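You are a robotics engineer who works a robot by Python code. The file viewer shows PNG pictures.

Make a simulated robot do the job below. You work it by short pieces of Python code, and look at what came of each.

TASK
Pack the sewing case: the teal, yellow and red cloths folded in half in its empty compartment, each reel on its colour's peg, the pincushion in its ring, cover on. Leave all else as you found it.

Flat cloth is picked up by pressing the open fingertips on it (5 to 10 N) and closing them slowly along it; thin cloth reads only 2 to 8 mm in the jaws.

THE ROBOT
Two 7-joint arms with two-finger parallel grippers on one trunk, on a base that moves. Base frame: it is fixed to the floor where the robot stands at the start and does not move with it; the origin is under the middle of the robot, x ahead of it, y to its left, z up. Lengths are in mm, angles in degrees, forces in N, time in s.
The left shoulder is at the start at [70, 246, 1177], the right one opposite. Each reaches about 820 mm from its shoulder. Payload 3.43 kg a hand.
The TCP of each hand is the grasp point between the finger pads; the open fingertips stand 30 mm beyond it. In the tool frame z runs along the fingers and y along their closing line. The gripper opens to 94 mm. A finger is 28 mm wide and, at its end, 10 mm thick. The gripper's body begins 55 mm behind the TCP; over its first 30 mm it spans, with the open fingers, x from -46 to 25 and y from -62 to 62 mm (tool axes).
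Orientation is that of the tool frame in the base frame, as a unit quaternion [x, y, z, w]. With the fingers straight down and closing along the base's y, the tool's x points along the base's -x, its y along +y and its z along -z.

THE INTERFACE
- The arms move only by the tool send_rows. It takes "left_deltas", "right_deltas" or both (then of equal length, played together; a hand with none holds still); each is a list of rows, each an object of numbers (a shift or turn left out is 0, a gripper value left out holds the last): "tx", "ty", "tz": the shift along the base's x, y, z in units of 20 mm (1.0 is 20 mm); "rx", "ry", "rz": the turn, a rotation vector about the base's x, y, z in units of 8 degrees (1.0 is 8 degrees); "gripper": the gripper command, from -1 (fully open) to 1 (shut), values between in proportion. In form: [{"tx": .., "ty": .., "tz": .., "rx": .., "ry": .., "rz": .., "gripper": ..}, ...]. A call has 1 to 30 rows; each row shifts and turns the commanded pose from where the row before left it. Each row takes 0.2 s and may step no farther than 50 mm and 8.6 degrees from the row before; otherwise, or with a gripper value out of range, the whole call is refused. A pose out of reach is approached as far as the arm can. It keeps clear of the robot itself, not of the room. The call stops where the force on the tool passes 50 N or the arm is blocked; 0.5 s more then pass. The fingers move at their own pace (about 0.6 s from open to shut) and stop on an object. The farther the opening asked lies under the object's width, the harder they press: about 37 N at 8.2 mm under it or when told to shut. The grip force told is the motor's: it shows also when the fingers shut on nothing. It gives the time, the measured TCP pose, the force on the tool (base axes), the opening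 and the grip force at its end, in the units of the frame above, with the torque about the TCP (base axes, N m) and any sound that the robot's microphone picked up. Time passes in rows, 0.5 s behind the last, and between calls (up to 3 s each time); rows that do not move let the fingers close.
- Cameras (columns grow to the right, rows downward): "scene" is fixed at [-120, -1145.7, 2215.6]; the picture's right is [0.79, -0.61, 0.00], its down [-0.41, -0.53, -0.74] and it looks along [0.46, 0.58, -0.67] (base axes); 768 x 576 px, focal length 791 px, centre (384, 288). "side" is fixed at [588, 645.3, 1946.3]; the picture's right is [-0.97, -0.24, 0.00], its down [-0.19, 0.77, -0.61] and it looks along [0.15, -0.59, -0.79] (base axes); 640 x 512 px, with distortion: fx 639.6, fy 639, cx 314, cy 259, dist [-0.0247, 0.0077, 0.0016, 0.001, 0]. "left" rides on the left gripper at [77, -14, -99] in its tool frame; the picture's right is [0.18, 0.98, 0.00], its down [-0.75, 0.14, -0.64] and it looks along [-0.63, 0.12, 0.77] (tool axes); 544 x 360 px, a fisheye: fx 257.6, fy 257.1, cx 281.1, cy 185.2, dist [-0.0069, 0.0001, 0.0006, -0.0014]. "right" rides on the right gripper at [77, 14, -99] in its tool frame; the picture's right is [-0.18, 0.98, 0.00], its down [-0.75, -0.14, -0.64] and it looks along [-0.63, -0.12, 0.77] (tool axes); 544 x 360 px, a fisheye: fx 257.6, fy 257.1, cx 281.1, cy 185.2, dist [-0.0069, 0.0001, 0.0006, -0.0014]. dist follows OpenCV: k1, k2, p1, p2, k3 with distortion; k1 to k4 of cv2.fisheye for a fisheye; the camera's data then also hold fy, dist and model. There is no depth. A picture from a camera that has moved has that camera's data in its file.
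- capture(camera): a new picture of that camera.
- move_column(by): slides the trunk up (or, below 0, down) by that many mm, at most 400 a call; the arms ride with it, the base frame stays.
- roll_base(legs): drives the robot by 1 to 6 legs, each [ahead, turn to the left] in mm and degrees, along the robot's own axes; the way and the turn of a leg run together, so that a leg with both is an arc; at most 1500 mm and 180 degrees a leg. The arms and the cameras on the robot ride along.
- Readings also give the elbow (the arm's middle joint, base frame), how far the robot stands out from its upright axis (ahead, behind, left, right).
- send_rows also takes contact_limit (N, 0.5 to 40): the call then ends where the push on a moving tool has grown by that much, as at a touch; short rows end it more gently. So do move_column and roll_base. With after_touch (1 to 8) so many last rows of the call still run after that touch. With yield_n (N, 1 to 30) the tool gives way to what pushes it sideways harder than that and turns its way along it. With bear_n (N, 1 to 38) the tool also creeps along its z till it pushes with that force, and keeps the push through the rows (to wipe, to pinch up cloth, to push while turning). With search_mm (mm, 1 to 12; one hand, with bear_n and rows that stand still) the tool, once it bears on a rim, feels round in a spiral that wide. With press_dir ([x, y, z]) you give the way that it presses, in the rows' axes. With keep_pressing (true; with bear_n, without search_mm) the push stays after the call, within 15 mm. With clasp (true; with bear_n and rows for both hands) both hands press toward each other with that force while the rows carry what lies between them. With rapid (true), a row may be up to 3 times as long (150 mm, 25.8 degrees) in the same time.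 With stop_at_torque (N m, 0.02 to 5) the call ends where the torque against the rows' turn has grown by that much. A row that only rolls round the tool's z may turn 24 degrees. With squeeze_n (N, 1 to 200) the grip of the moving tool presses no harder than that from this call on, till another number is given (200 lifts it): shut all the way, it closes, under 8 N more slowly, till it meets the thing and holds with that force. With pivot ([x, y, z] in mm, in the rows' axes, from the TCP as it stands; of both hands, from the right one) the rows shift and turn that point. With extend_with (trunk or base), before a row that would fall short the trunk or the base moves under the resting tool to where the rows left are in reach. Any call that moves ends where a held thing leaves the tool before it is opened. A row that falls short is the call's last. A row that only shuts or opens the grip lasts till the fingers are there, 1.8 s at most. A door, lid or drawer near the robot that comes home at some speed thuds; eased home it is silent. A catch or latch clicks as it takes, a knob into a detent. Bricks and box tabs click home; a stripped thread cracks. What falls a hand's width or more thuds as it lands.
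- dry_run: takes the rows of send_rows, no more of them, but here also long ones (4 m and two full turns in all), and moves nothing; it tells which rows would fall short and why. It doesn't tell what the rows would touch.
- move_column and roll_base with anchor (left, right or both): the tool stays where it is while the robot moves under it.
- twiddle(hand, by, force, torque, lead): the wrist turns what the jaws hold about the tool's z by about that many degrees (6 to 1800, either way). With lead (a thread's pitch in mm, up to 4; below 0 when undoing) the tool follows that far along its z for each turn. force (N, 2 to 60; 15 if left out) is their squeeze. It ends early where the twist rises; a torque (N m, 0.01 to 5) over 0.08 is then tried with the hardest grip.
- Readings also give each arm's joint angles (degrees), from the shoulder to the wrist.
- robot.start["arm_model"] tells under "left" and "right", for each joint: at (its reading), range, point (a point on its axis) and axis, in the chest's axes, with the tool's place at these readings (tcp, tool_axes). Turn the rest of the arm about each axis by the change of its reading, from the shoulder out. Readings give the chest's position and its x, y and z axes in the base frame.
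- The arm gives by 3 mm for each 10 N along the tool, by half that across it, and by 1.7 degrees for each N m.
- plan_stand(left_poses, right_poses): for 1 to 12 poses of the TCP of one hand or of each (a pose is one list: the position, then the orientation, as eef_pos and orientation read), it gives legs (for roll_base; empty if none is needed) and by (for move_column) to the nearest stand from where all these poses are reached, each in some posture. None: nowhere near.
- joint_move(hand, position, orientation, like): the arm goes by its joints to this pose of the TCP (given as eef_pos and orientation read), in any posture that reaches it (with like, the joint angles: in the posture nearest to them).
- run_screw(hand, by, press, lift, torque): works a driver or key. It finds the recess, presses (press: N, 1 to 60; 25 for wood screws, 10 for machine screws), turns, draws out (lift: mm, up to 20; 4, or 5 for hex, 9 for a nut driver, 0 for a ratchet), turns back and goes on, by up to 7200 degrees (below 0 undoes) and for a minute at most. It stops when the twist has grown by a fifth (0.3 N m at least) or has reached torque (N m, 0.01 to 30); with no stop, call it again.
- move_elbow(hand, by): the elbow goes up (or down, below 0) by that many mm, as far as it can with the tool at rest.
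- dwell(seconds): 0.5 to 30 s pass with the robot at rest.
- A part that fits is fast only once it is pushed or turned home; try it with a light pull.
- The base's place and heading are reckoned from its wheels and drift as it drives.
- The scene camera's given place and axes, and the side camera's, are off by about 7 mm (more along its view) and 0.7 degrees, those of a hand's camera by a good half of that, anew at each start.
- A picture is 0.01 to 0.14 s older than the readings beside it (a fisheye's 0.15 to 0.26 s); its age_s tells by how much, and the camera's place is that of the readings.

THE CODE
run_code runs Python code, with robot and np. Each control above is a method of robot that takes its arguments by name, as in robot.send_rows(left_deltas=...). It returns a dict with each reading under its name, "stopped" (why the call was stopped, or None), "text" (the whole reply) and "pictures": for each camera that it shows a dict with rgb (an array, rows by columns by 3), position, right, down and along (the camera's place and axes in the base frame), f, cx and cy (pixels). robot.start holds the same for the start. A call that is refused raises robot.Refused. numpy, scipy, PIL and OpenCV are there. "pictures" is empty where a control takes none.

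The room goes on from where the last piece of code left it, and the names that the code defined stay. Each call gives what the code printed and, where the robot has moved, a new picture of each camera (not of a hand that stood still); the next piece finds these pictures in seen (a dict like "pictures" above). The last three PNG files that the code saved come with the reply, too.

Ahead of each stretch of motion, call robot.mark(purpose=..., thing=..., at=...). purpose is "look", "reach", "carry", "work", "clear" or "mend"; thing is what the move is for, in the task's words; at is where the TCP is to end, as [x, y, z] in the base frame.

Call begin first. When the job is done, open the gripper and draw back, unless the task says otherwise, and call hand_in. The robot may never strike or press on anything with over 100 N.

Request:
begin()

```text
The code runs in /workdir/runs/start0.
time_s: 0.0
left_eef_pos: [484.8, 66.6, 1403.3]
left_orientation: [0.0, 1.0, 0.0, 0.001]
left_contact_force: [0.0, 0.0, 0.0]
left_torque: [0.0, 0.0, 0.0]
left_finger_gap: 94.0
left_finger_force: 0.0
left_joint angles: [150.0, -5.8, 38.6, 34.3, 55.9, -161.3, 101.0]
left_elbow: [233.0, 198.0, 1414.0]
right_eef_pos: [379.9, -309.0, 1333.3]
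right_orientation: [0.0, 1.0, -0.001, 0.0]
right_contact_force: [0.0, 0.0, 0.0]
right_torque: [0.0, 0.0, 0.0]
right_finger_gap: 94.0
right_finger_force: 0.2
right_joint angles: [169.6, 51.9, 48.5, 94.4, 18.3, -152.2, 98.5]
right_elbow: [125.0, -461.0, 1367.0]
trunk travel left (down, up): [-757.0, 83.0]
robot x, y, heading: [-1.6, -2.5, -0.1]
stands out: [540.0, 270.0, 310.0, 540.0]
chest position: [0.1, -0.2, 1177.3]
chest axes: [[1.0, 0.0, -0.0001], [0.0, 1.0, 0.0001], [0.0001, -0.0001, 1.0]]
at 0 s; pictures: scene, right, left, side
```

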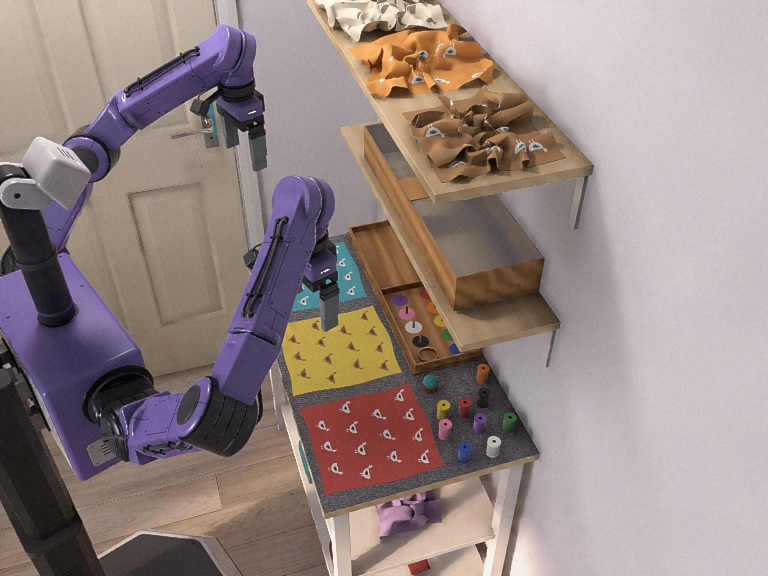

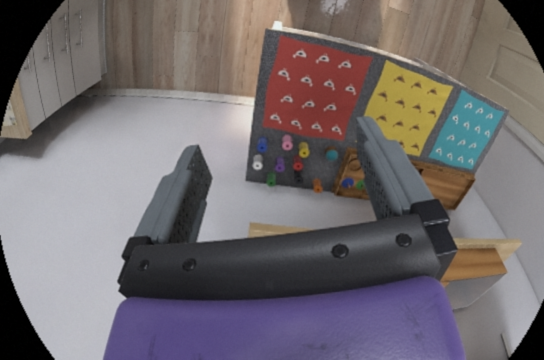

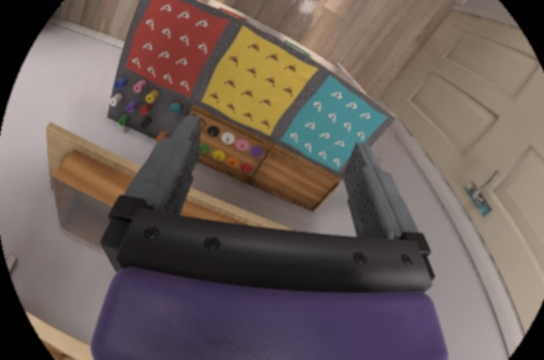

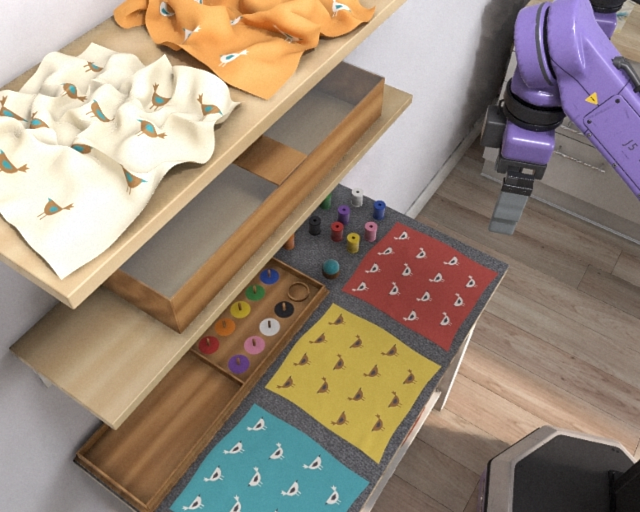

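```python
import numpy as np, cv2, json
from PIL import Image
S=robot.start
print(S.keys())
for k,p in S['pictures'].items():
    print(k,{a:(b if a!='rgb' else b.shape) for a,b in p.items()})
print(json.dumps(S['arm_model'],default=str))
def crop(p,box,s,name):
    im=Image.fromarray(p['rgb'] if isinstance(p,dict) else p).crop(box)
    im=im.resize((int(im.width*s),int(im.height*s)),Image.LANCZOS); im.save(name)
P0=S['pictures']
crop(P0['scene'],(260,200,580,540),3.5,'a.png')
crop(P0['side'],(60,160,530,512),2.6,'b.png')
crop(P0['scene'],(300,0,620,380),3,'c.png')
```

```text
dict_keys(['stopped', 'text', 'time_s', 'left_eef_pos', 'left_orientation', 'left_contact_force', 'left_torque', 'left_finger_gap', 'left_finger_force', 'left_joint angles', 'left_elbow', 'right_eef_pos', 'right_orientation', 'right_contact_force', 'right_torque', 'right_finger_gap', 'right_finger_force', 'right_joint angles', 'right_elbow', 'trunk travel left (down, up)', 'robot x, y, heading', 'stands out', 'chest position', 'chest axes', 'pictures', 'arm_model'])
scene {'position': array([ -120. , -1145.7,  2215.6]), 'right': array([ 0.7886, -0.6149,  0.    ]), 'down': array([-0.4132, -0.53  , -0.7405]), 'along': array([ 0.4553,  0.584 , -0.6721]), 'f': 791.3, 'cx': 384.0, 'cy': 288.0, 'age_s': 0.089, 'rgb': (576, 768, 3)}
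right {'position': array([ 302.8, -294.4, 1432.7]), 'right': array([ 0.1836,  0.983 , -0.0022]), 'down': array([ 0.7543, -0.1394,  0.6417]), 'along': array([ 0.6305, -0.1194, -0.767 ]), 'f': 257.6, 'cx': 281.1, 'cy': 185.2, 'fy': 257.1, 'dist': array([-0.0069,  0.0001,  0.0006, -0.0014]), 'model': 'fisheye', 'age_s': 0.203, 'rgb': (360, 544, 3)}
left {'position': array([ 407.1,   52.6, 1502.5]), 'right': array([-0.1834,  0.9831, -0.0014]), 'down': array([0.753 , 0.1414, 0.6427]), 'along': array([ 0.6321,  0.1168, -0.7662]), 'f': 257.6, 'cx': 281.1, 'cy': 185.2, 'fy': 257.1, 'dist': array([-0.0069,  0.0001,  0.0006, -0.0014]), 'model': 'fisheye', 'age_s': 0.19, 'rgb': (360, 544, 3)}
side {'position': array([ 588. ,  645.3, 1946.3]), 'right': array([-0.9706, -0.2406,  0.    ]), 'down': array([-0.1901,  0.767 , -0.6129]), 'along': array([ 0.1474, -0.5949, -0.7902]), 'f': 639.6, 'cx': 314.0, 'cy': 259.0, 'fy': 639.0, 'dist': array([-0.0247,  0.0077,  0.0016,  0.001 ,  0.    ]), 'model': 'radial', 'age_s': 0.102, 'rgb': (512, 640, 3)}
{"left": {"at": [150.04, -5.84, 38.63, 34.26, 55.87, -161.3, 100.99], "range": [[-66.0, 170.0], [-23.0, 147.0], [-147.0, 147.0], [2.0, 144.0], [-164.0, 164.0], [-164.0, 164.0], [-172.0, 172.0]], "point": [[69.9, 177.2, 0.1], [69.9, 246.4, 0.0], [113.0, 237.6, 74.9], [232.8, 198.6, 236.4], [308.1, 165.7, 311.1], [484.1, 67.1, 416.2], [484.2, 67.0, 361.2]], "axis": [[0.0, -1.0, 0.0001], [-0.8664, 0.0001, 0.4994], [-0.4968, 0.1016, -0.8619], [0.5806, 0.7771, -0.243], [-0.7737, 0.4336, -0.4618], [-0.8508, 0.1662, 0.4985], [-0.0018, 0.0008, 1.0]], "slides": [false, false, false, false, false, false, false], "tcp": [484.5, 66.9, 226.2], "tool_axes": [[-1.0, 0.0008, -0.0018], [0.0008, 1.0, -0.0008], [0.0018, -0.0008, -1.0]]}, "right": {"at": [169.6, 51.93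, 48.49, 94.41, 18.25, -152.22, 98.49], "range": [[-66.0, 170.0], [-23.0, 147.0], [-147.0, 147.0], [2.0, 144.0], [-164.0, 164.0], [-164.0, 164.0], [-172.0, 172.0]], "point": [[69.9, -176.9, 0.1], [69.9, -246.1, 0.1], [79.5, -314.5, 52.8], [124.6, -460.3, 189.4], [209.6, -426.8, 252.5], [379.6, -308.3, 346.3], [379.6, -308.4, 291.3]], "axis": [[0.0, -1.0, 0.0001], [0.9836, 0.0, -0.1804], [0.1113, -0.7871, 0.6067], [-0.6424, 0.4088, 0.6483], [0.7475, 0.5209, 0.4122], [0.8562, 0.1276, -0.5006], [-0.0002, -0.0017, -1.0]], "slides": [false, false, false, false, false, false, false], "tcp": [379.6, -308.7, 156.3], "tool_axes": [[-1.0, -0.0006, 0.0002], [-0.0006, 1.0, -0.0017], [-0.0002, -0.0017, -1.0]]}}
at 0 s; pictures: a.png, b.png, c.png
```

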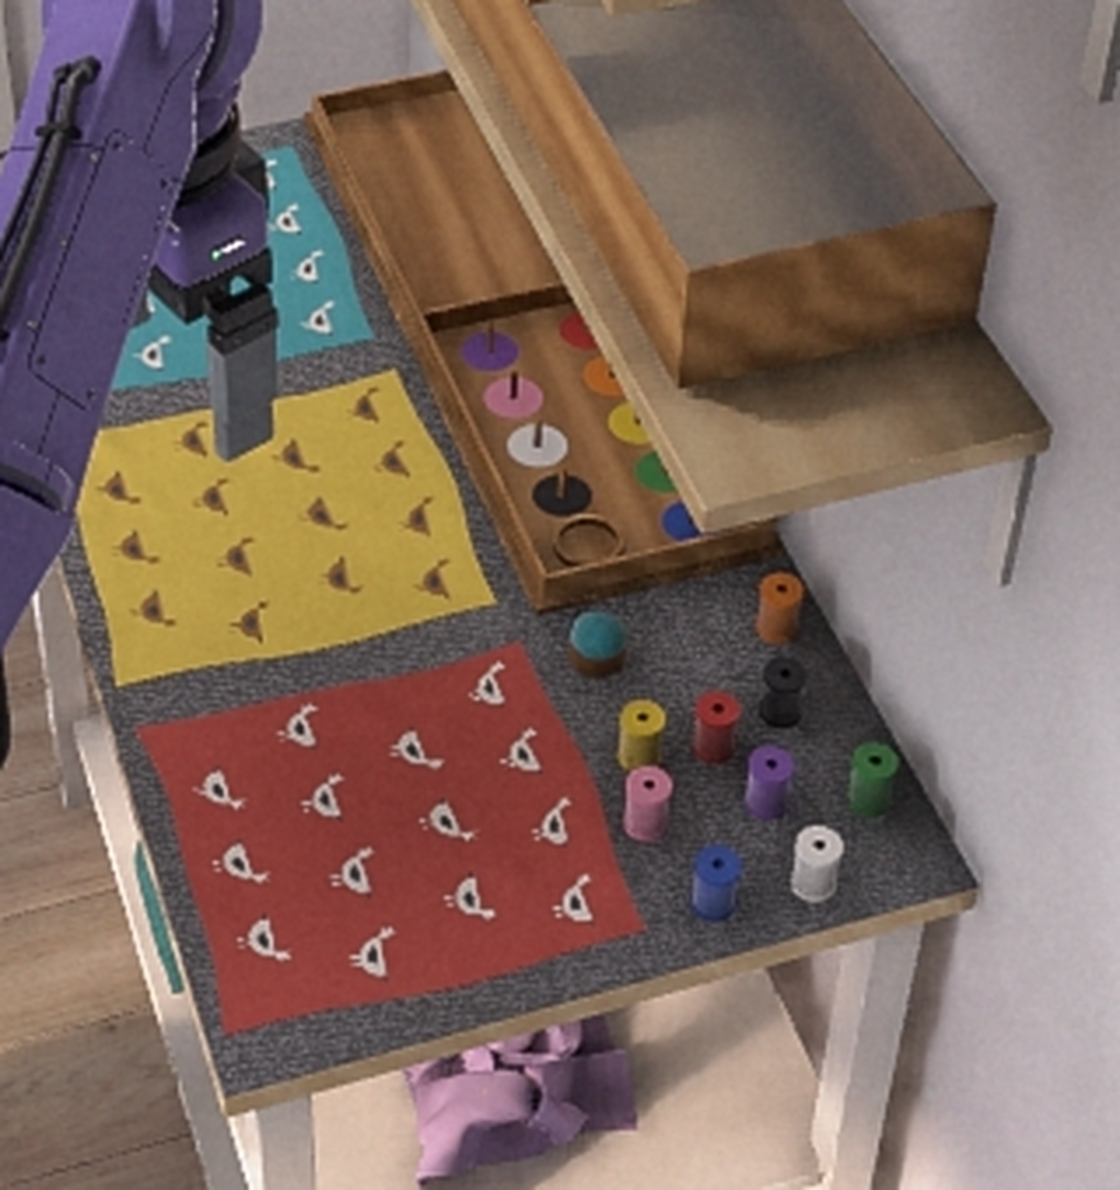

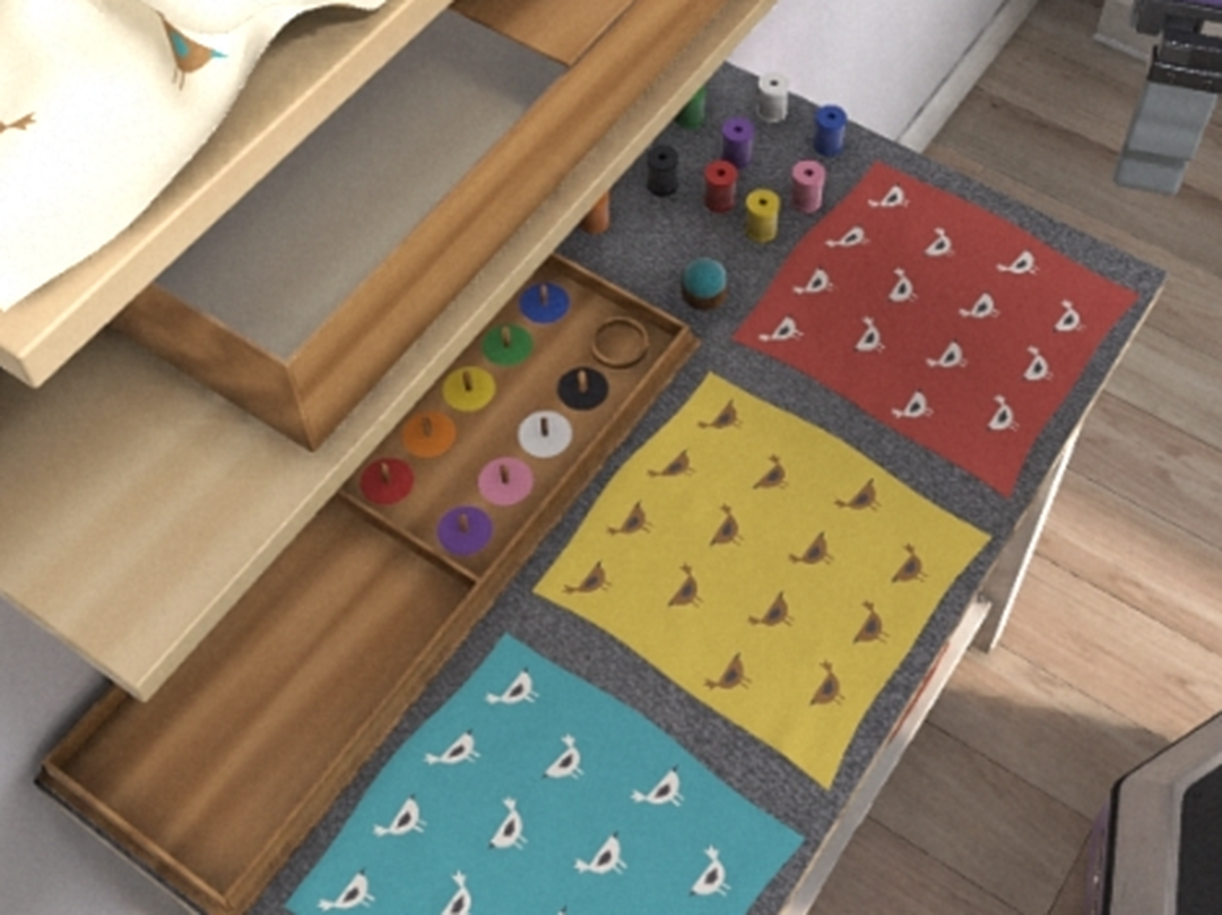

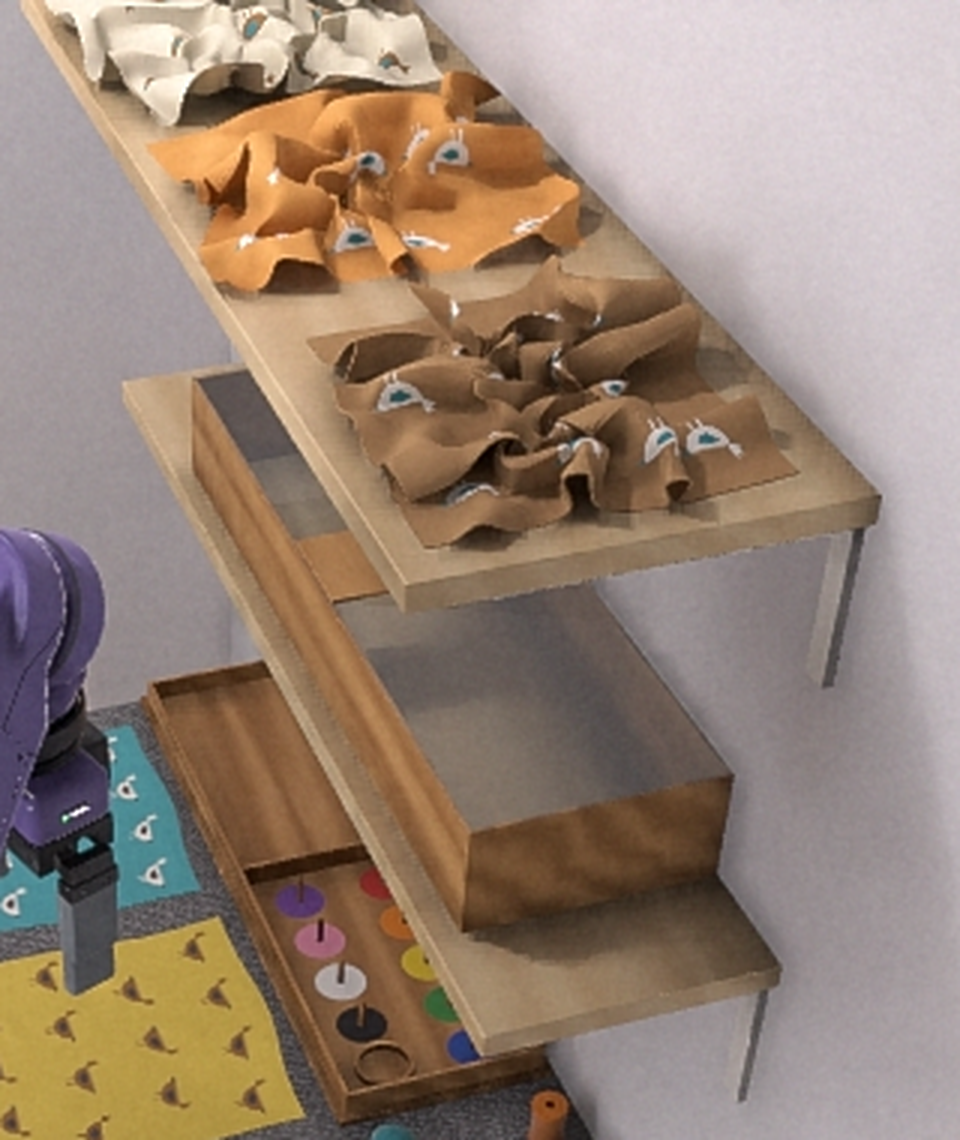

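```python
from scipy.spatial.transform import Rotation as R
from scipy.optimize import least_squares
def Kof(p): return np.array([[p['f'],0,p['cx']],[0,p.get('fy',p['f']),p['cy']],[0,0,1.]])
def Rof(p): return np.array([p['right'],p['down'],p['along']])
def ray(p,uv):
    uv=np.array(uv,float).reshape(1,1,2)
    m=p.get('model')
    if m=='fisheye': n=cv2.fisheye.undistortPoints(uv,Kof(p),np.array(p['dist'],float))[0,0]
    elif m=='radial': n=cv2.undistortPoints(uv,Kof(p),np.array(p['dist'],float))[0,0]
    else: n=(uv[0,0]-[p['cx'],p['cy']])/p['f']
    d=Rof(p).T@np.array([n[0],n[1],1]); return np.array(p['position'],float),d/np.linalg.norm(d)
def proj(p,X):
    X=np.array(X,float).reshape(-1,3); c=(X-p['position'])@Rof(p).T
    m=p.get('model')
    if m=='fisheye':
        r=np.hypot(c[:,0],c[:,1]); th=np.arctan2(r,c[:,2]); k=p['dist']
        td=th*(1+k[0]*th**2+k[1]*th**4+k[2]*th**6+k[3]*th**8)
        u=np.c_[p['f']*td*c[:,0]/r+p['cx'],p['fy']*td*c[:,1]/r+p['cy']]
    elif m=='radial': u=cv2.projectPoints(c,np.zeros(3),np.zeros(3),Kof(p),np.array(p['dist'],float))[0].reshape(-1,2)
    else: u=c[:,:2]/c[:,2:]*p['f']+[p['cx'],p['cy']]
    return u if len(u)>1 else u[0]
def onz(p,uv,z):
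    o,d=ray(p,uv); return o+d*(z-o[2])/d[2]
def tri(obs):
    A=np.zeros((3,3));b=np.zeros(3)
    for p,uv in obs:
        o,d=ray(p,uv);M=np.eye(3)-np.outer(d,d);A+=M;b+=M@o
    X=np.linalg.solve(A,b)
    return X,[np.round(proj(p,X)-uv,1) for p,uv in obs]
np.set_printoptions(precision=1,suppress=True,linewidth=160)
def gcrop(p,box,s,name,step=10):
    from PIL import ImageDraw
    im=Image.fromarray(p['rgb'] if isinstance(p,dict) else p).crop(box)
    im=im.resize((int(im.width*s),int(im.height*s)),Image.BICUBIC)
    d=ImageDraw.Draw(im)
    for u in range((box[0]//step+1)*step,box[2],step):
        x=(u-box[0]+.5)*s; d.line([x,0,x,6],fill=(255,255,0)); d.text((x+2,6),str(u),fill=(255,255,0))
    for v in range((box[1]//step+1)*step,box[3],step):
        y=(v-box[1]+.5)*s; d.line([0,y,6,y],fill=(255,255,0)); d.text((8,y-4),str(v),fill=(255,255,0))
    im.save(name)
A=lambda x,y:(260+x/3.5-.5,200+y/3.5-.5)
B=lambda x,y:(60+x/2.6-.5,160+y/2.6-.5)
C=lambda x,y:(300+x/3-.5,0+y/3-.5)
sc,sd=P0['scene'],P0['side']
pairs={'red_c1':(A(522,644),B(735,339)),'red_c2':(A(645,931),B(876,163)),'red_c3':(A(226,1033),B(1137,296)),'red_c4':(A(138,730),B(1008,497)),
'yel1':(A(395,370),B(534,591)),'yel2':(A(494,601),B(709,373)),'yel3':(A(117,686),B(991,537)),
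'teal':(A(373,337),B(506,633)),
'purple':(A(490,351),B(465,530)),'pink':(A(513,397),B(505,481)),'white':(A(537,445),B(545,434)),'black':(A(562,494),B(583,388)),
'r_white':(A(819,845),B(773,84)),'r_blue':(A(717,863),B(830,117)),'r_pink':(A(649,785),B(808,173)),'r_yel':(A(643,717),B(763,202)),'r_red':(A(718,709),B(721,172)),'r_purple':(A(771,763),B(738,129)),'r_black':(A(785,674),B(662,156)),
'tablecorner':(A(226,1101),B(1165,272)),'casecorner':(A(543,578),B(688,328))}
for k,(a,b) in pairs.items(): print(k,*tri([(sc,a),(sd,b)]))
gcrop(sd,(0,0,430,440),2.6,'a.png',20)
gcrop(P0['right'],(230,10,544,330),3.6,'b.png',20)
gcrop(P0['left'],(30,0,420,260),3,'c.png',20)
```

```text
red_c1 [ 718.9 -181.   747.7] [array([ 3.3, -1.7]), array([3.3, 2.4])]
red_c2 [ 631.1 -413.6  746.7] [array([ 4.2, -2.1]), array([3.5, 2.5])]
red_c3 [ 377.9 -314.   748. ] [array([ 4.6, -1.6]), array([4. , 2.3])]
red_c4 [466.5 -81.5 746.6] [array([ 4.1, -1.3]), array([4.2, 2.6])]
yel1 [819.3  94.6 747.4] [array([ 3.5, -1.8]), array([4.2, 3.2])]
yel2 [ 730.6 -138.7  748.7] [array([ 4.2, -2.1]), array([4.2, 3.1])]
yel3 [475.8 -40.9 747.4] [array([ 4. , -1.3]), array([4.2, 2.6])]
teal [829.2 134.6 747.8] [array([ 3.8, -1.9]), array([4.7, 3.5])]
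purple [886.2  60.4 755.2] [array([ 3.6, -2. ]), array([4.4, 3.4])]
pink [868.1   9.7 755.3] [array([ 3.8, -2.1]), array([4.4, 3.4])]
white [849.3 -41.5 755.5] [array([ 3.8, -2.1]), array([4.2, 3.2])]
black [830.7 -92.7 756.6] [array([ 3.8, -2.1]), array([4.1, 3.1])]
r_white [ 741.2 -452.1  787.5] [array([ 4.3, -2.5]), array([3.5, 2.8])]
r_blue [ 680.5 -423.1  787.7] [array([ 4.4, -2.3]), array([3.6, 2.7])]
r_pink [ 687.5 -350.2  787.2] [array([ 4.3, -2.2]), array([3.7, 2.8])]
r_yel [ 720.7 -305.7  788.1] [array([ 4. , -2.2]), array([3.7, 2.7])]
r_red [ 764.9 -331.   788.2] [array([ 4.1, -2.3]), array([3.7, 2.9])]
r_purple [ 761.2 -386.   788.9] [array([ 4.1, -2.4]), array([3.6, 2.8])]
r_black [ 821.4 -336.1  788.5] [array([ 4.2, -2.6]), array([3.9, 3.1])]
tablecorner [ 353.3 -350.8  743.7] [array([ 5.2, -1.8]), array([4.4, 2.5])]
casecorner [ 755.3 -161.6  776.1] [array([ 4.1, -2.1]), array([4.1, 3.1])]
at 0 s; pictures: a.png, b.png, c.png
```

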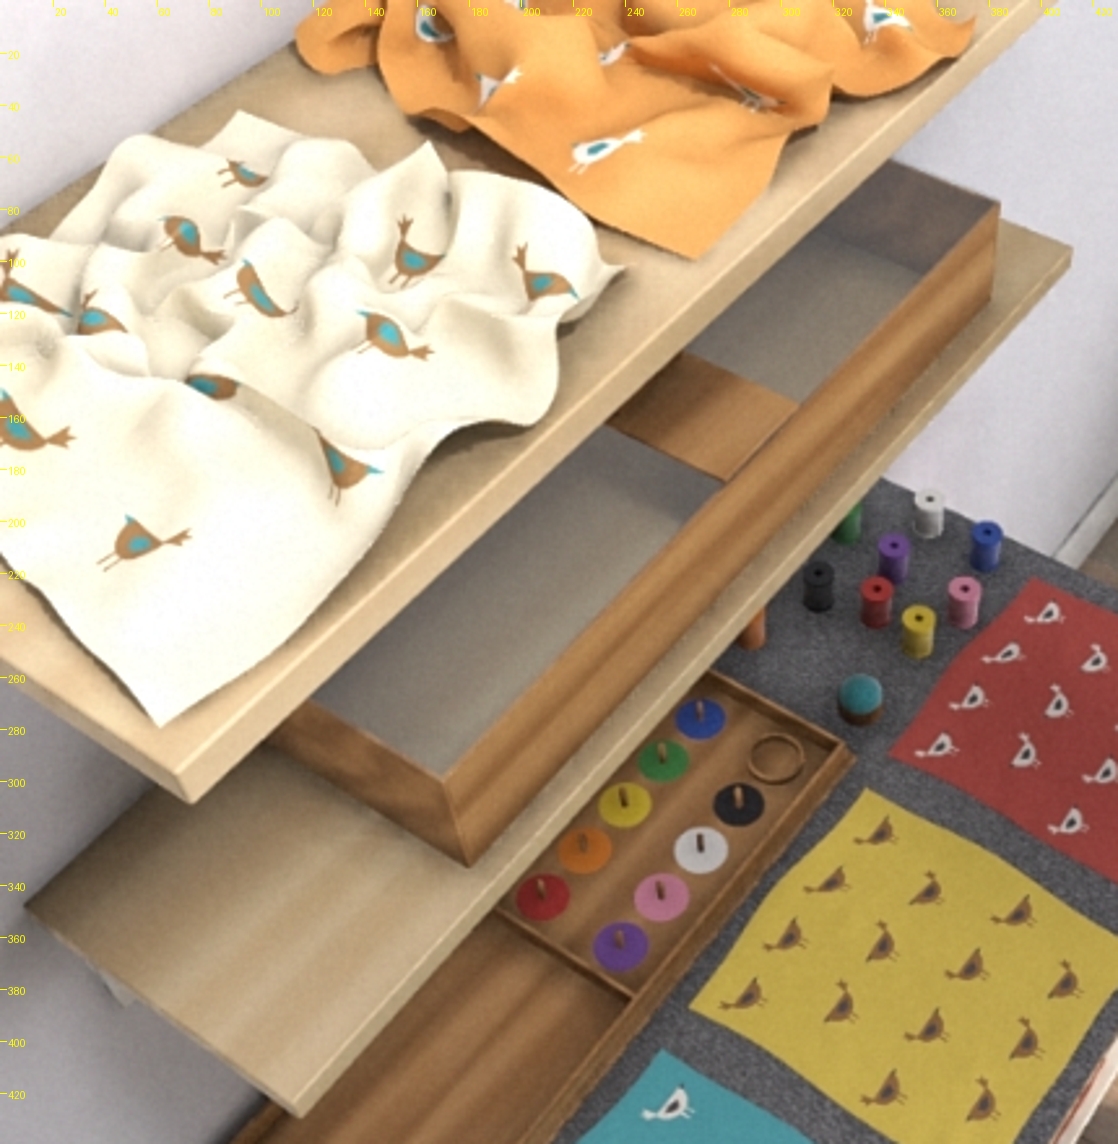

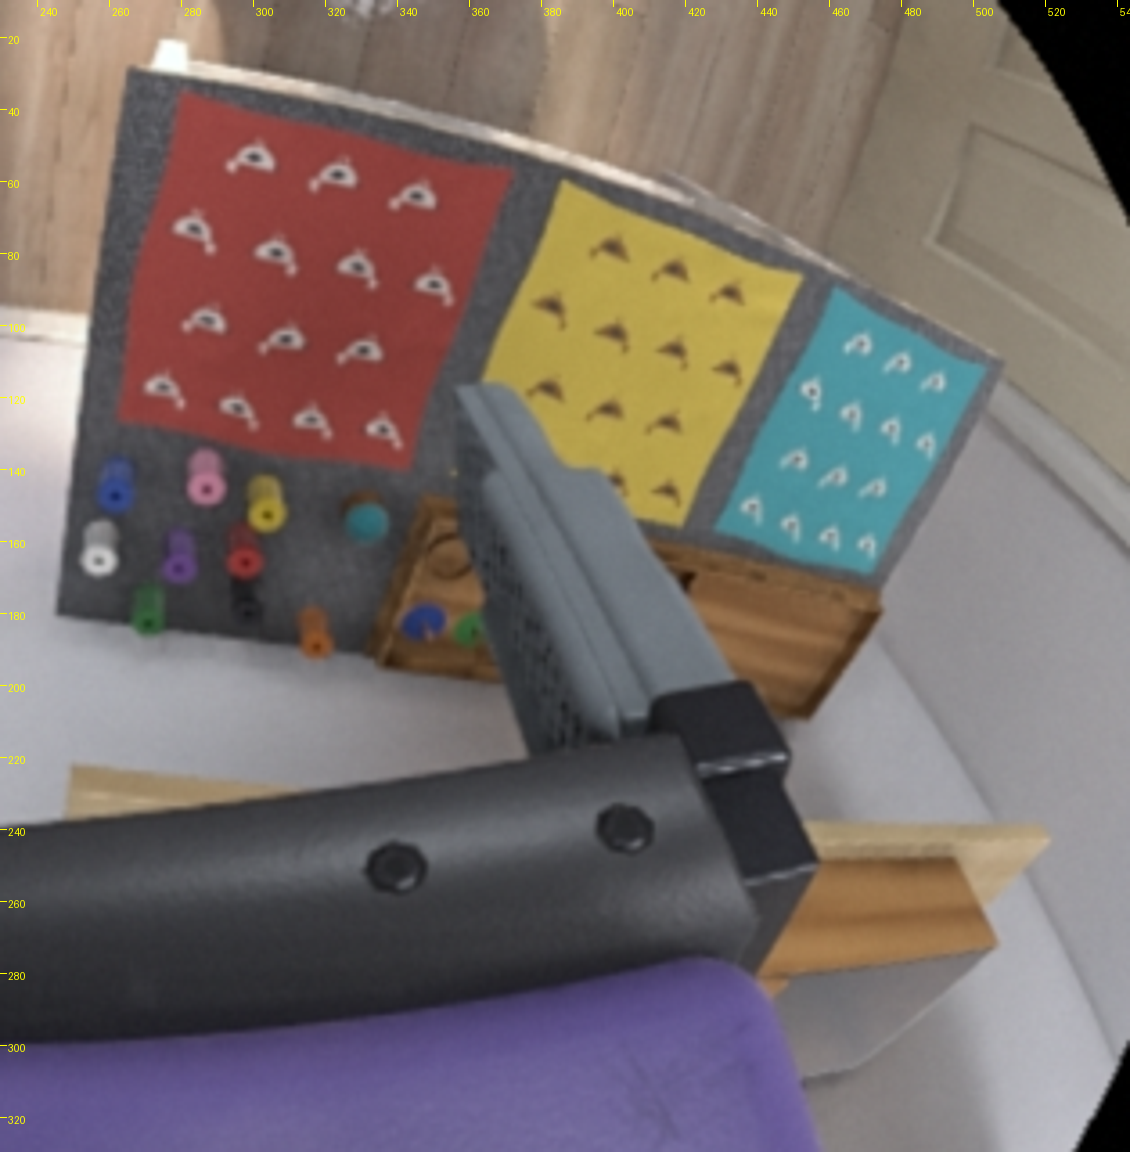

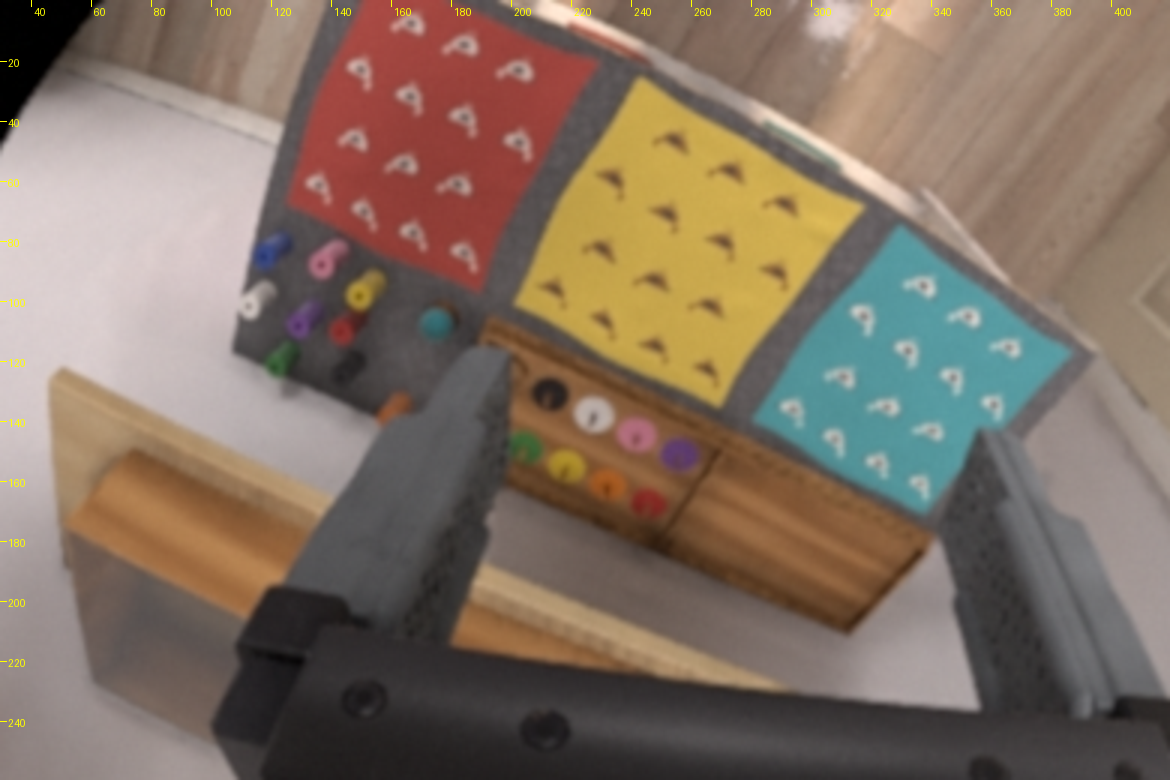

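```python
Rr=lambda x,y:(230+x/3.6-.5,10+y/3.6-.5)
Ll=lambda x,y:(30+x/3-.5,y/3-.5)
D=lambda x,y:(x/2.6-.5,y/2.6-.5)
cams={'sc':dict(P0['scene']),'sd':dict(P0['side']),'r0':dict(P0['right']),'l0':dict(P0['left'])}
obs={}
for k,(a,b) in pairs.items(): obs[k]={'sc':a,'sd':b}
def add(c,f,d):
    for k,v in d.items(): obs.setdefault(k,{})[c]=f(*v)
add('r0',Rr,dict(red_c1=(411,470),red_c2=(118,420),red_c3=(181,92),red_c4=(514,171),yel1=(683,526),yel3=(562,179),yel4=(803,275),teal=(715,527),teal2=(834,286),teal3=(985,364),teal4=(873,576),
 r_white=(98,560),r_blue=(115,495),r_pink=(206,488),r_yel=(267,514),r_red=(245,562),r_purple=(179,566),r_green=(148,622),r_orange=(316,646),tablecorner=(130,67),tablefar=(57,612),blue=(424,621),
 shelf_fl_top=(1050,841),cov_fl_top=(998,943),cov_fl_bot=(955,858),tableleft=(1004,361)))
add('l0',Ll,dict(red_c1=(481,292),red_c2=(287,202),red_c4=(599,63),yel1=(721,408),yel2=(513,303),yel3=(639,76),yel4=(865,207),teal=(752,418),teal2=(902,224),teal3=(1073,352),teal4=(927,515),
 purple=(680,454),pink=(636,435),white=(594,414),black=(550,394),yellow=(567,466),orange=(608,485),red=(648,502),tablefar=(232,350),r_white=(250,305),r_blue=(266,257),r_pink=(321,265),r_yel=(359,295),r_red=(341,330),r_purple=(299,324),r_green=(277,365),
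 cov_fr_top=(67,522),cov_fr_bot=(133,450),cov_br_top=(93,680),shelf_fr_top=(48,382),tableleft=(1098,354)))
add('sd',B,dict(yel4=(829,788),teal2=(805,837),teal4=(286,908),blue=(544,302),green=(507,345),yellow=(469,389),orange=(428,434),red=(387,481),ring=(620,341)))
add('sd',D,dict(cov_fl_top=(444,780),cov_fl_bot=(470,866),cov_fr_top=(1000,203),cov_fr_bot=(991,298),shelf_fr_top=(1073,248),shelf_fl_top=(296,1103),strip_l=(725,479),strip_r=(800,403)))
add('sc',A,dict(r_green=(874,760),r_orange=(781,589),tablefar=(977,885),ring=(589,539),teal4=(293,146)))
add('sc',C,dict(cov_fr_top=(470,832),cov_fr_bot=(464,929),cov_br_top=(733,774),cov_fl_top=(192,379),cov_fl_bot=(194,469),shelf_fr_top=(485,1038),shelf_fl_top=(123,383),strip_r=(333,602),strip_l=(297,541)))
def pert(p,x):
    q=dict(p); Rm=R.from_rotvec(np.radians(x[3:6])).as_matrix()
    q['position']=p['position']+x[:3]
    for k in('right','down','along'): q[k]=Rm@p[k]
    return q
def BA():
    names=[k for k in obs if len(obs[k])>=2]; cn=list(cams)
    X0=np.array([tri([(cams[c],uv) for c,uv in obs[k].items()])[0] for k in names])
    def res(x):
        cs={c:pert(cams[c],x[6*i:6*i+6]) for i,c in enumerate(cn)}; X=x[6*len(cn):].reshape(-1,3); r=[]
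        for c in cn:
            idx=[j for j,k in enumerate(names) if c in obs[k]]
            r+=list(((proj(cs[c],X[idx])-np.array([obs[names[j]][c] for j in idx]))/0.4).ravel())
        for i,c in enumerate(cn):
            s=(5,.45) if c in('sc','sd') else (2.5,.25)
            r+=list(x[6*i:6*i+3]/s[0])+list(x[6*i+3:6*i+6]/s[1])
        idx=[j for j,k in enumerate(names) if k.startswith(('red_c','yel1','yel2','yel3','yel4','teal'))]
        r+=list((X[idx,2]-X[idx,2].mean())/.7)
        return np.array(r)
    s=least_squares(res,np.r_[np.zeros(6*len(cn)),X0.ravel()],loss='soft_l1')
    cs={c:pert(cams[c],s.x[6*i:6*i+6]) for i,c in enumerate(cn)}; X=s.x[6*len(cn):].reshape(-1,3)
    print(np.round(s.x[:6*len(cn)].reshape(-1,6),2).tolist())
    return cs,dict(zip(names,X))
cs,PT=BA()
for k,X in PT.items(): print(k,X,{c:np.round(proj(cs[c],X)-uv,1).tolist() for c,uv in obs[k].items()})
```

```text
[[1.42, -1.61, -2.38, 0.16, -0.24, -0.23], [7.38, 0.45, -4.53, -0.11, 0.61, -0.37], [0.53, -0.92, 0.74, -0.01, -0.08, -0.04], [-2.9, 1.27, 0.69, 0.06, -0.15, 0.17]]
red_c1 [ 718.7 -180.7  754. ] {'sc': [-0.6, -0.4], 'sd': [-1.3, -0.2], 'r0': [-0.6, -0.2], 'l0': [-0.1, -0.3]}
red_c2 [ 628.7 -414.3  753.9] {'sc': [0.0, -0.2], 'sd': [-0.0, -0.5], 'r0': [-0.1, -0.6], 'l0': [0.3, 0.1]}
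red_c3 [ 377.4 -313.5  754.3] {'sc': [0.1, 0.2], 'sd': [-0.1, -0.0], 'r0': [0.2, -0.3]}
red_c4 [467.2 -80.7 754. ] {'sc': [-0.1, -0.4], 'sd': [-0.2, 0.1], 'r0': [-0.3, -0.1], 'l0': [-0.1, -0.2]}
yel1 [818.8  92.8 754.2] {'sc': [-0.2, -0.1], 'sd': [-0.3, 0.1], 'r0': [-0.2, 0.0], 'l0': [-0.3, -0.4]}
yel2 [ 729.2 -140.6  754.2] {'sc': [0.4, 0.2], 'sd': [0.3, 0.0], 'l0': [1.0, 0.3]}
yel3 [476.3 -41.1 754.1] {'sc': [-0.1, 0.1], 'sd': [-0.1, -0.1], 'r0': [0.0, 0.0], 'l0': [0.1, -0.0]}
teal [828.3 131.6 754.1] {'sc': [0.2, 0.2], 'sd': [0.5, 0.1], 'r0': [-0.0, 0.7], 'l0': [0.4, 0.5]}
purple [885.   57.8 761.2] {'sc': [0.0, 0.1], 'sd': [0.1, 0.0], 'l0': [0.0, 0.3]}
pink [867.    7.  761.3] {'sc': [0.2, 0.0], 'sd': [0.1, -0.1], 'l0': [0.6, 0.0]}
white [847.9 -43.8 761.3] {'sc': [0.1, 0.1], 'sd': [0.1, -0.1], 'l0': [0.2, 0.1]}
black [829.1 -94.9 762.3] {'sc': [0.1, 0.1], 'sd': [0.1, -0.1], 'l0': [0.3, 0.0]}
r_white [ 738.3 -453.3  792.6] {'sc': [0.1, 0.0], 'sd': [0.0, -0.0], 'r0': [0.3, -0.2], 'l0': [-0.1, 0.0]}
r_blue [ 678.2 -424.   792.9] {'sc': [0.2, -0.0], 'sd': [-0.0, 0.0], 'r0': [0.4, -0.0], 'l0': [-0.2, -0.4]}
r_pink [ 685.5 -351.3  792.6] {'sc': [0.2, -0.0], 'sd': [0.1, -0.1], 'r0': [0.2, 0.0], 'l0': [0.2, -0.3]}
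r_yel [ 718.6 -306.8  793.2] {'sc': [-0.1, 0.1], 'sd': [0.0, -0.0], 'r0': [0.0, 0.1], 'l0': [0.0, 0.1]}
r_red [ 762.5 -332.1  793.3] {'sc': [-0.0, -0.0], 'sd': [0.1, 0.0], 'r0': [-0.1, -0.2], 'l0': [0.1, 0.4]}
r_purple [ 758.3 -387.3  793.4] {'sc': [-0.1, 0.2], 'sd': [0.1, 0.1], 'r0': [0.2, 0.3], 'l0': [-0.1, 0.2]}
r_black [ 818.9 -337.6  793.3] {'sc': [0.2, -0.1], 'sd': [0.2, 0.2]}
tablecorner [ 352.6 -348.7  749.5] {'sc': [0.2, -0.3], 'sd': [0.2, 0.8], 'r0': [-1.2, 0.0]}
casecorner [ 754.  -163.   781.6] {'sc': [0.2, -0.1], 'sd': [0.1, 0.1]}
yel4 [566.6 192.3 754.2] {'r0': [-0.0, 0.2], 'l0': [-0.2, -0.1], 'sd': [0.0, 0.2]}
teal2 [576.8 231.2 754. ] {'r0': [0.3, -0.0], 'l0': [-0.8, 0.3], 'sd': [0.1, 0.1]}
teal3 [664.3 461.6 754. ] {'r0': [0.4, 0.6], 'l0': [-0.1, -0.4]}
teal4 [918.6 365.8 754.1] {'r0': [-0.0, -0.7], 'l0': [-0.3, -0.0], 'sd': [-0.2, -0.1], 'sc': [-0.6, -0.1]}
r_green [ 813.6 -426.   792.3] {'r0': [0.2, -0.0], 'l0': [-0.2, 0.2], 'sc': [-0.0, 0.1]}
r_orange [ 867.9 -281.   794.7] {'r0': [0.0, 0.1], 'sc': [-0.0, 0.1]}
tablefar [ 819.7 -518.6  752.1] {'r0': [-0.2, 0.5], 'l0': [0.2, -0.0], 'sc': [-0.1, 0.1]}
blue [ 886.2 -174.1  760.9] {'r0': [-0.1, 0.2], 'sd': [0.1, 0.1]}
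shelf_fl_top [ 929.1  368.9 1131.3] {'r0': [0.1, -0.4], 'sd': [-0.1, -0.1], 'sc': [-0.0, -0.0]}
cov_fl_top [ 891.8  215.6 1219.8] {'r0': [-0.1, 0.2], 'sd': [0.1, 0.2], 'sc': [0.2, -0.1]}
cov_fl_bot [ 891.6  215.7 1134.4] {'r0': [-0.2, -0.1], 'sd': [-0.0, -0.0], 'sc': [-0.1, -0.1]}
tableleft [662.3 497.8 746.8] {'r0': [0.0, -0.1], 'l0': [-0.0, 0.1]}
yellow [923.1 -71.6 760.5] {'l0': [0.1, -0.1], 'sd': [-0.0, -0.1]}
orange [942.8 -21.3 759.6] {'l0': [0.1, -0.1], 'sd': [-0.0, -0.1]}
red [961.6  28.2 757.1] {'l0': [-0.0, 0.0], 'sd': [0.0, 0.0]}
cov_fr_top [ 692.7 -340.2 1220.7] {'l0': [-0.4, 0.3], 'sd': [-0.1, 0.2], 'sc': [-0.1, 0.2]}
cov_fr_bot [ 693.1 -340.6 1136. ] {'l0': [-0.2, -0.1], 'sd': [-1.0, -0.1], 'sc': [-0.5, 0.1]}
cov_br_top [ 866.5 -403.6 1221.2] {'l0': [-0.0, 0.1], 'sc': [-0.0, 0.1]}
shelf_fr_top [ 640.7 -420.6 1132.3] {'l0': [0.1, -1.3], 'sd': [-0.2, -0.2], 'sc': [0.0, -0.1]}
ring [ 810.4 -145.2  768.6] {'sd': [-0.2, -0.2], 'sc': [-0.3, 0.1]}
strip_l [ 806.2  -25.2 1226.7] {'sd': [0.0, 0.0], 'sc': [0.0, -0.0]}
strip_r [ 778.5 -100.3 1226.7] {'sd': [0.1, 0.1], 'sc': [0.1, -0.1]}
at 0 s; pictures: none, as the robot has not moved
```

```python
from PIL import ImageDraw
TH=np.radians(-20.3)
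eU=np.array([np.cos(TH),np.sin(TH),0]); eV=np.array([-np.sin(TH),np.cos(TH),0]); eZ=np.array([0,0,1.])
def T(X): X=np.array(X,float); return np.array([X@eU,X@eV,X[2]])
def W(u,v,z): return u*eU+v*eV+z*eZ
for k,X in PT.items(): print(k,T(X))
def ortho(p,z,ur,vr,s,name=None,step=50):
    us=np.arange(ur[1],ur[0],-1/s); vs=np.arange(vr[1],vr[0],-1/s)
    Vv,Uu=np.meshgrid(vs,us)
    X=Uu.reshape(-1,1)*eU+Vv.reshape(-1,1)*eV+z*eZ
    uv=proj(p,X).reshape(len(us),len(vs),2).astype(np.float32)
    im=Image.fromarray(cv2.remap(p['rgb'],uv[...,0],uv[...,1],cv2.INTER_CUBIC))
    if name:
        d=ImageDraw.Draw(im)
        for u in range(int(np.ceil(ur[0]/step))*step,int(ur[1]),step):
            y=(ur[1]-u)*s; d.text((2,y-4),str(u),fill=(255,255,0))
            for v in range(int(np.ceil(vr[0]/step))*step,int(vr[1]),step):
                x=(vr[1]-v)*s; d.line([x-2,y,x+2,y],fill=(0,255,0)); d.line([x,y-2,x,y+2],fill=(0,255,0))
        for v in range(int(np.ceil(vr[0]/step))*step,int(vr[1]),step): d.text(((vr[1]-v)*s-8,2),str(v),fill=(255,255,0))
        im.save(name)
    return np.array(im)
ortho(cs['sd'],754,(430,980),(-250,720),1.4,'a.png')
ortho(cs['sd'],781,(720,980),(60,720),2,'b.png')
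ortho(cs['sc'],781,(720,980),(60,720),2,'c.png');
for n,uv in dict(up_fr=C(408,583),up_br=C(881,494),up_fr_bot=C(405,610),lo_br=C(780,966)).items(): print(n,uv)
```

```text
red_c1 [736.8  79.9 754. ]
red_c2 [ 733.3 -170.4  753.9]
red_c3 [ 462.7 -163.1  754.3]
red_c4 [466.1  86.4 754. ]
yel1 [735.7 371.1 754.2]
yel2 [732.7 121.1 754.2]
yel3 [460.9 126.7 754.1]
teal [731.1 410.8 754.1]
purple [810.  361.2 761.2]
pink [810.8 307.3 761.3]
white [810.5 253.1 761.3]
black [810.5 198.7 762.3]
r_white [ 849.7 -169.   792.6]
r_blue [ 783.1 -162.4  792.9]
r_pink [764.8 -91.7 792.6]
r_yel [780.4 -38.4 793.2]
r_red [830.4 -46.9 793.3]
r_purple [ 845.6 -100.1  793.4]
r_black [885.1 -32.5 793.3]
tablecorner [ 451.6 -204.8  749.5]
casecorner [763.7 108.7 781.6]
yel4 [464.7 377.  754.2]
teal2 [460.8 417.  754. ]
teal3 [462.9 663.4 754. ]
teal4 [734.6 661.8 754.1]
r_green [ 910.9 -117.3  792.3]
r_orange [911.5  37.5 794.7]
tablefar [ 948.8 -202.   752.1]
blue [891.5 144.2 760.9]
shelf_fl_top [ 743.5  668.3 1131.3]
cov_fl_top [ 761.7  511.6 1219.8]
cov_fl_bot [ 761.3  511.7 1134.4]
tableleft [448.5 696.6 746.8]
yellow [890.6 253.  760.5]
orange [891.6 307.1 759.6]
red [892.1 360.  757.1]
cov_fr_top [ 767.7  -78.7 1220.7]
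cov_fr_bot [ 768.2  -79.  1136. ]
cov_br_top [ 952.7  -77.9 1221.2]
shelf_fr_top [ 746.8 -172.2 1132.3]
ring [810.4 145.  768.6]
strip_l [ 764.9  256.1 1226.7]
strip_r [ 765.   176.1 1226.7]
up_fr (435.5, 193.83333333333334)
up_br (593.1666666666667, 164.16666666666666)
up_fr_bot (434.5, 202.83333333333334)
lo_br (559.5, 321.5)
at 0 s; pictures: a.png, b.png, c.png
```

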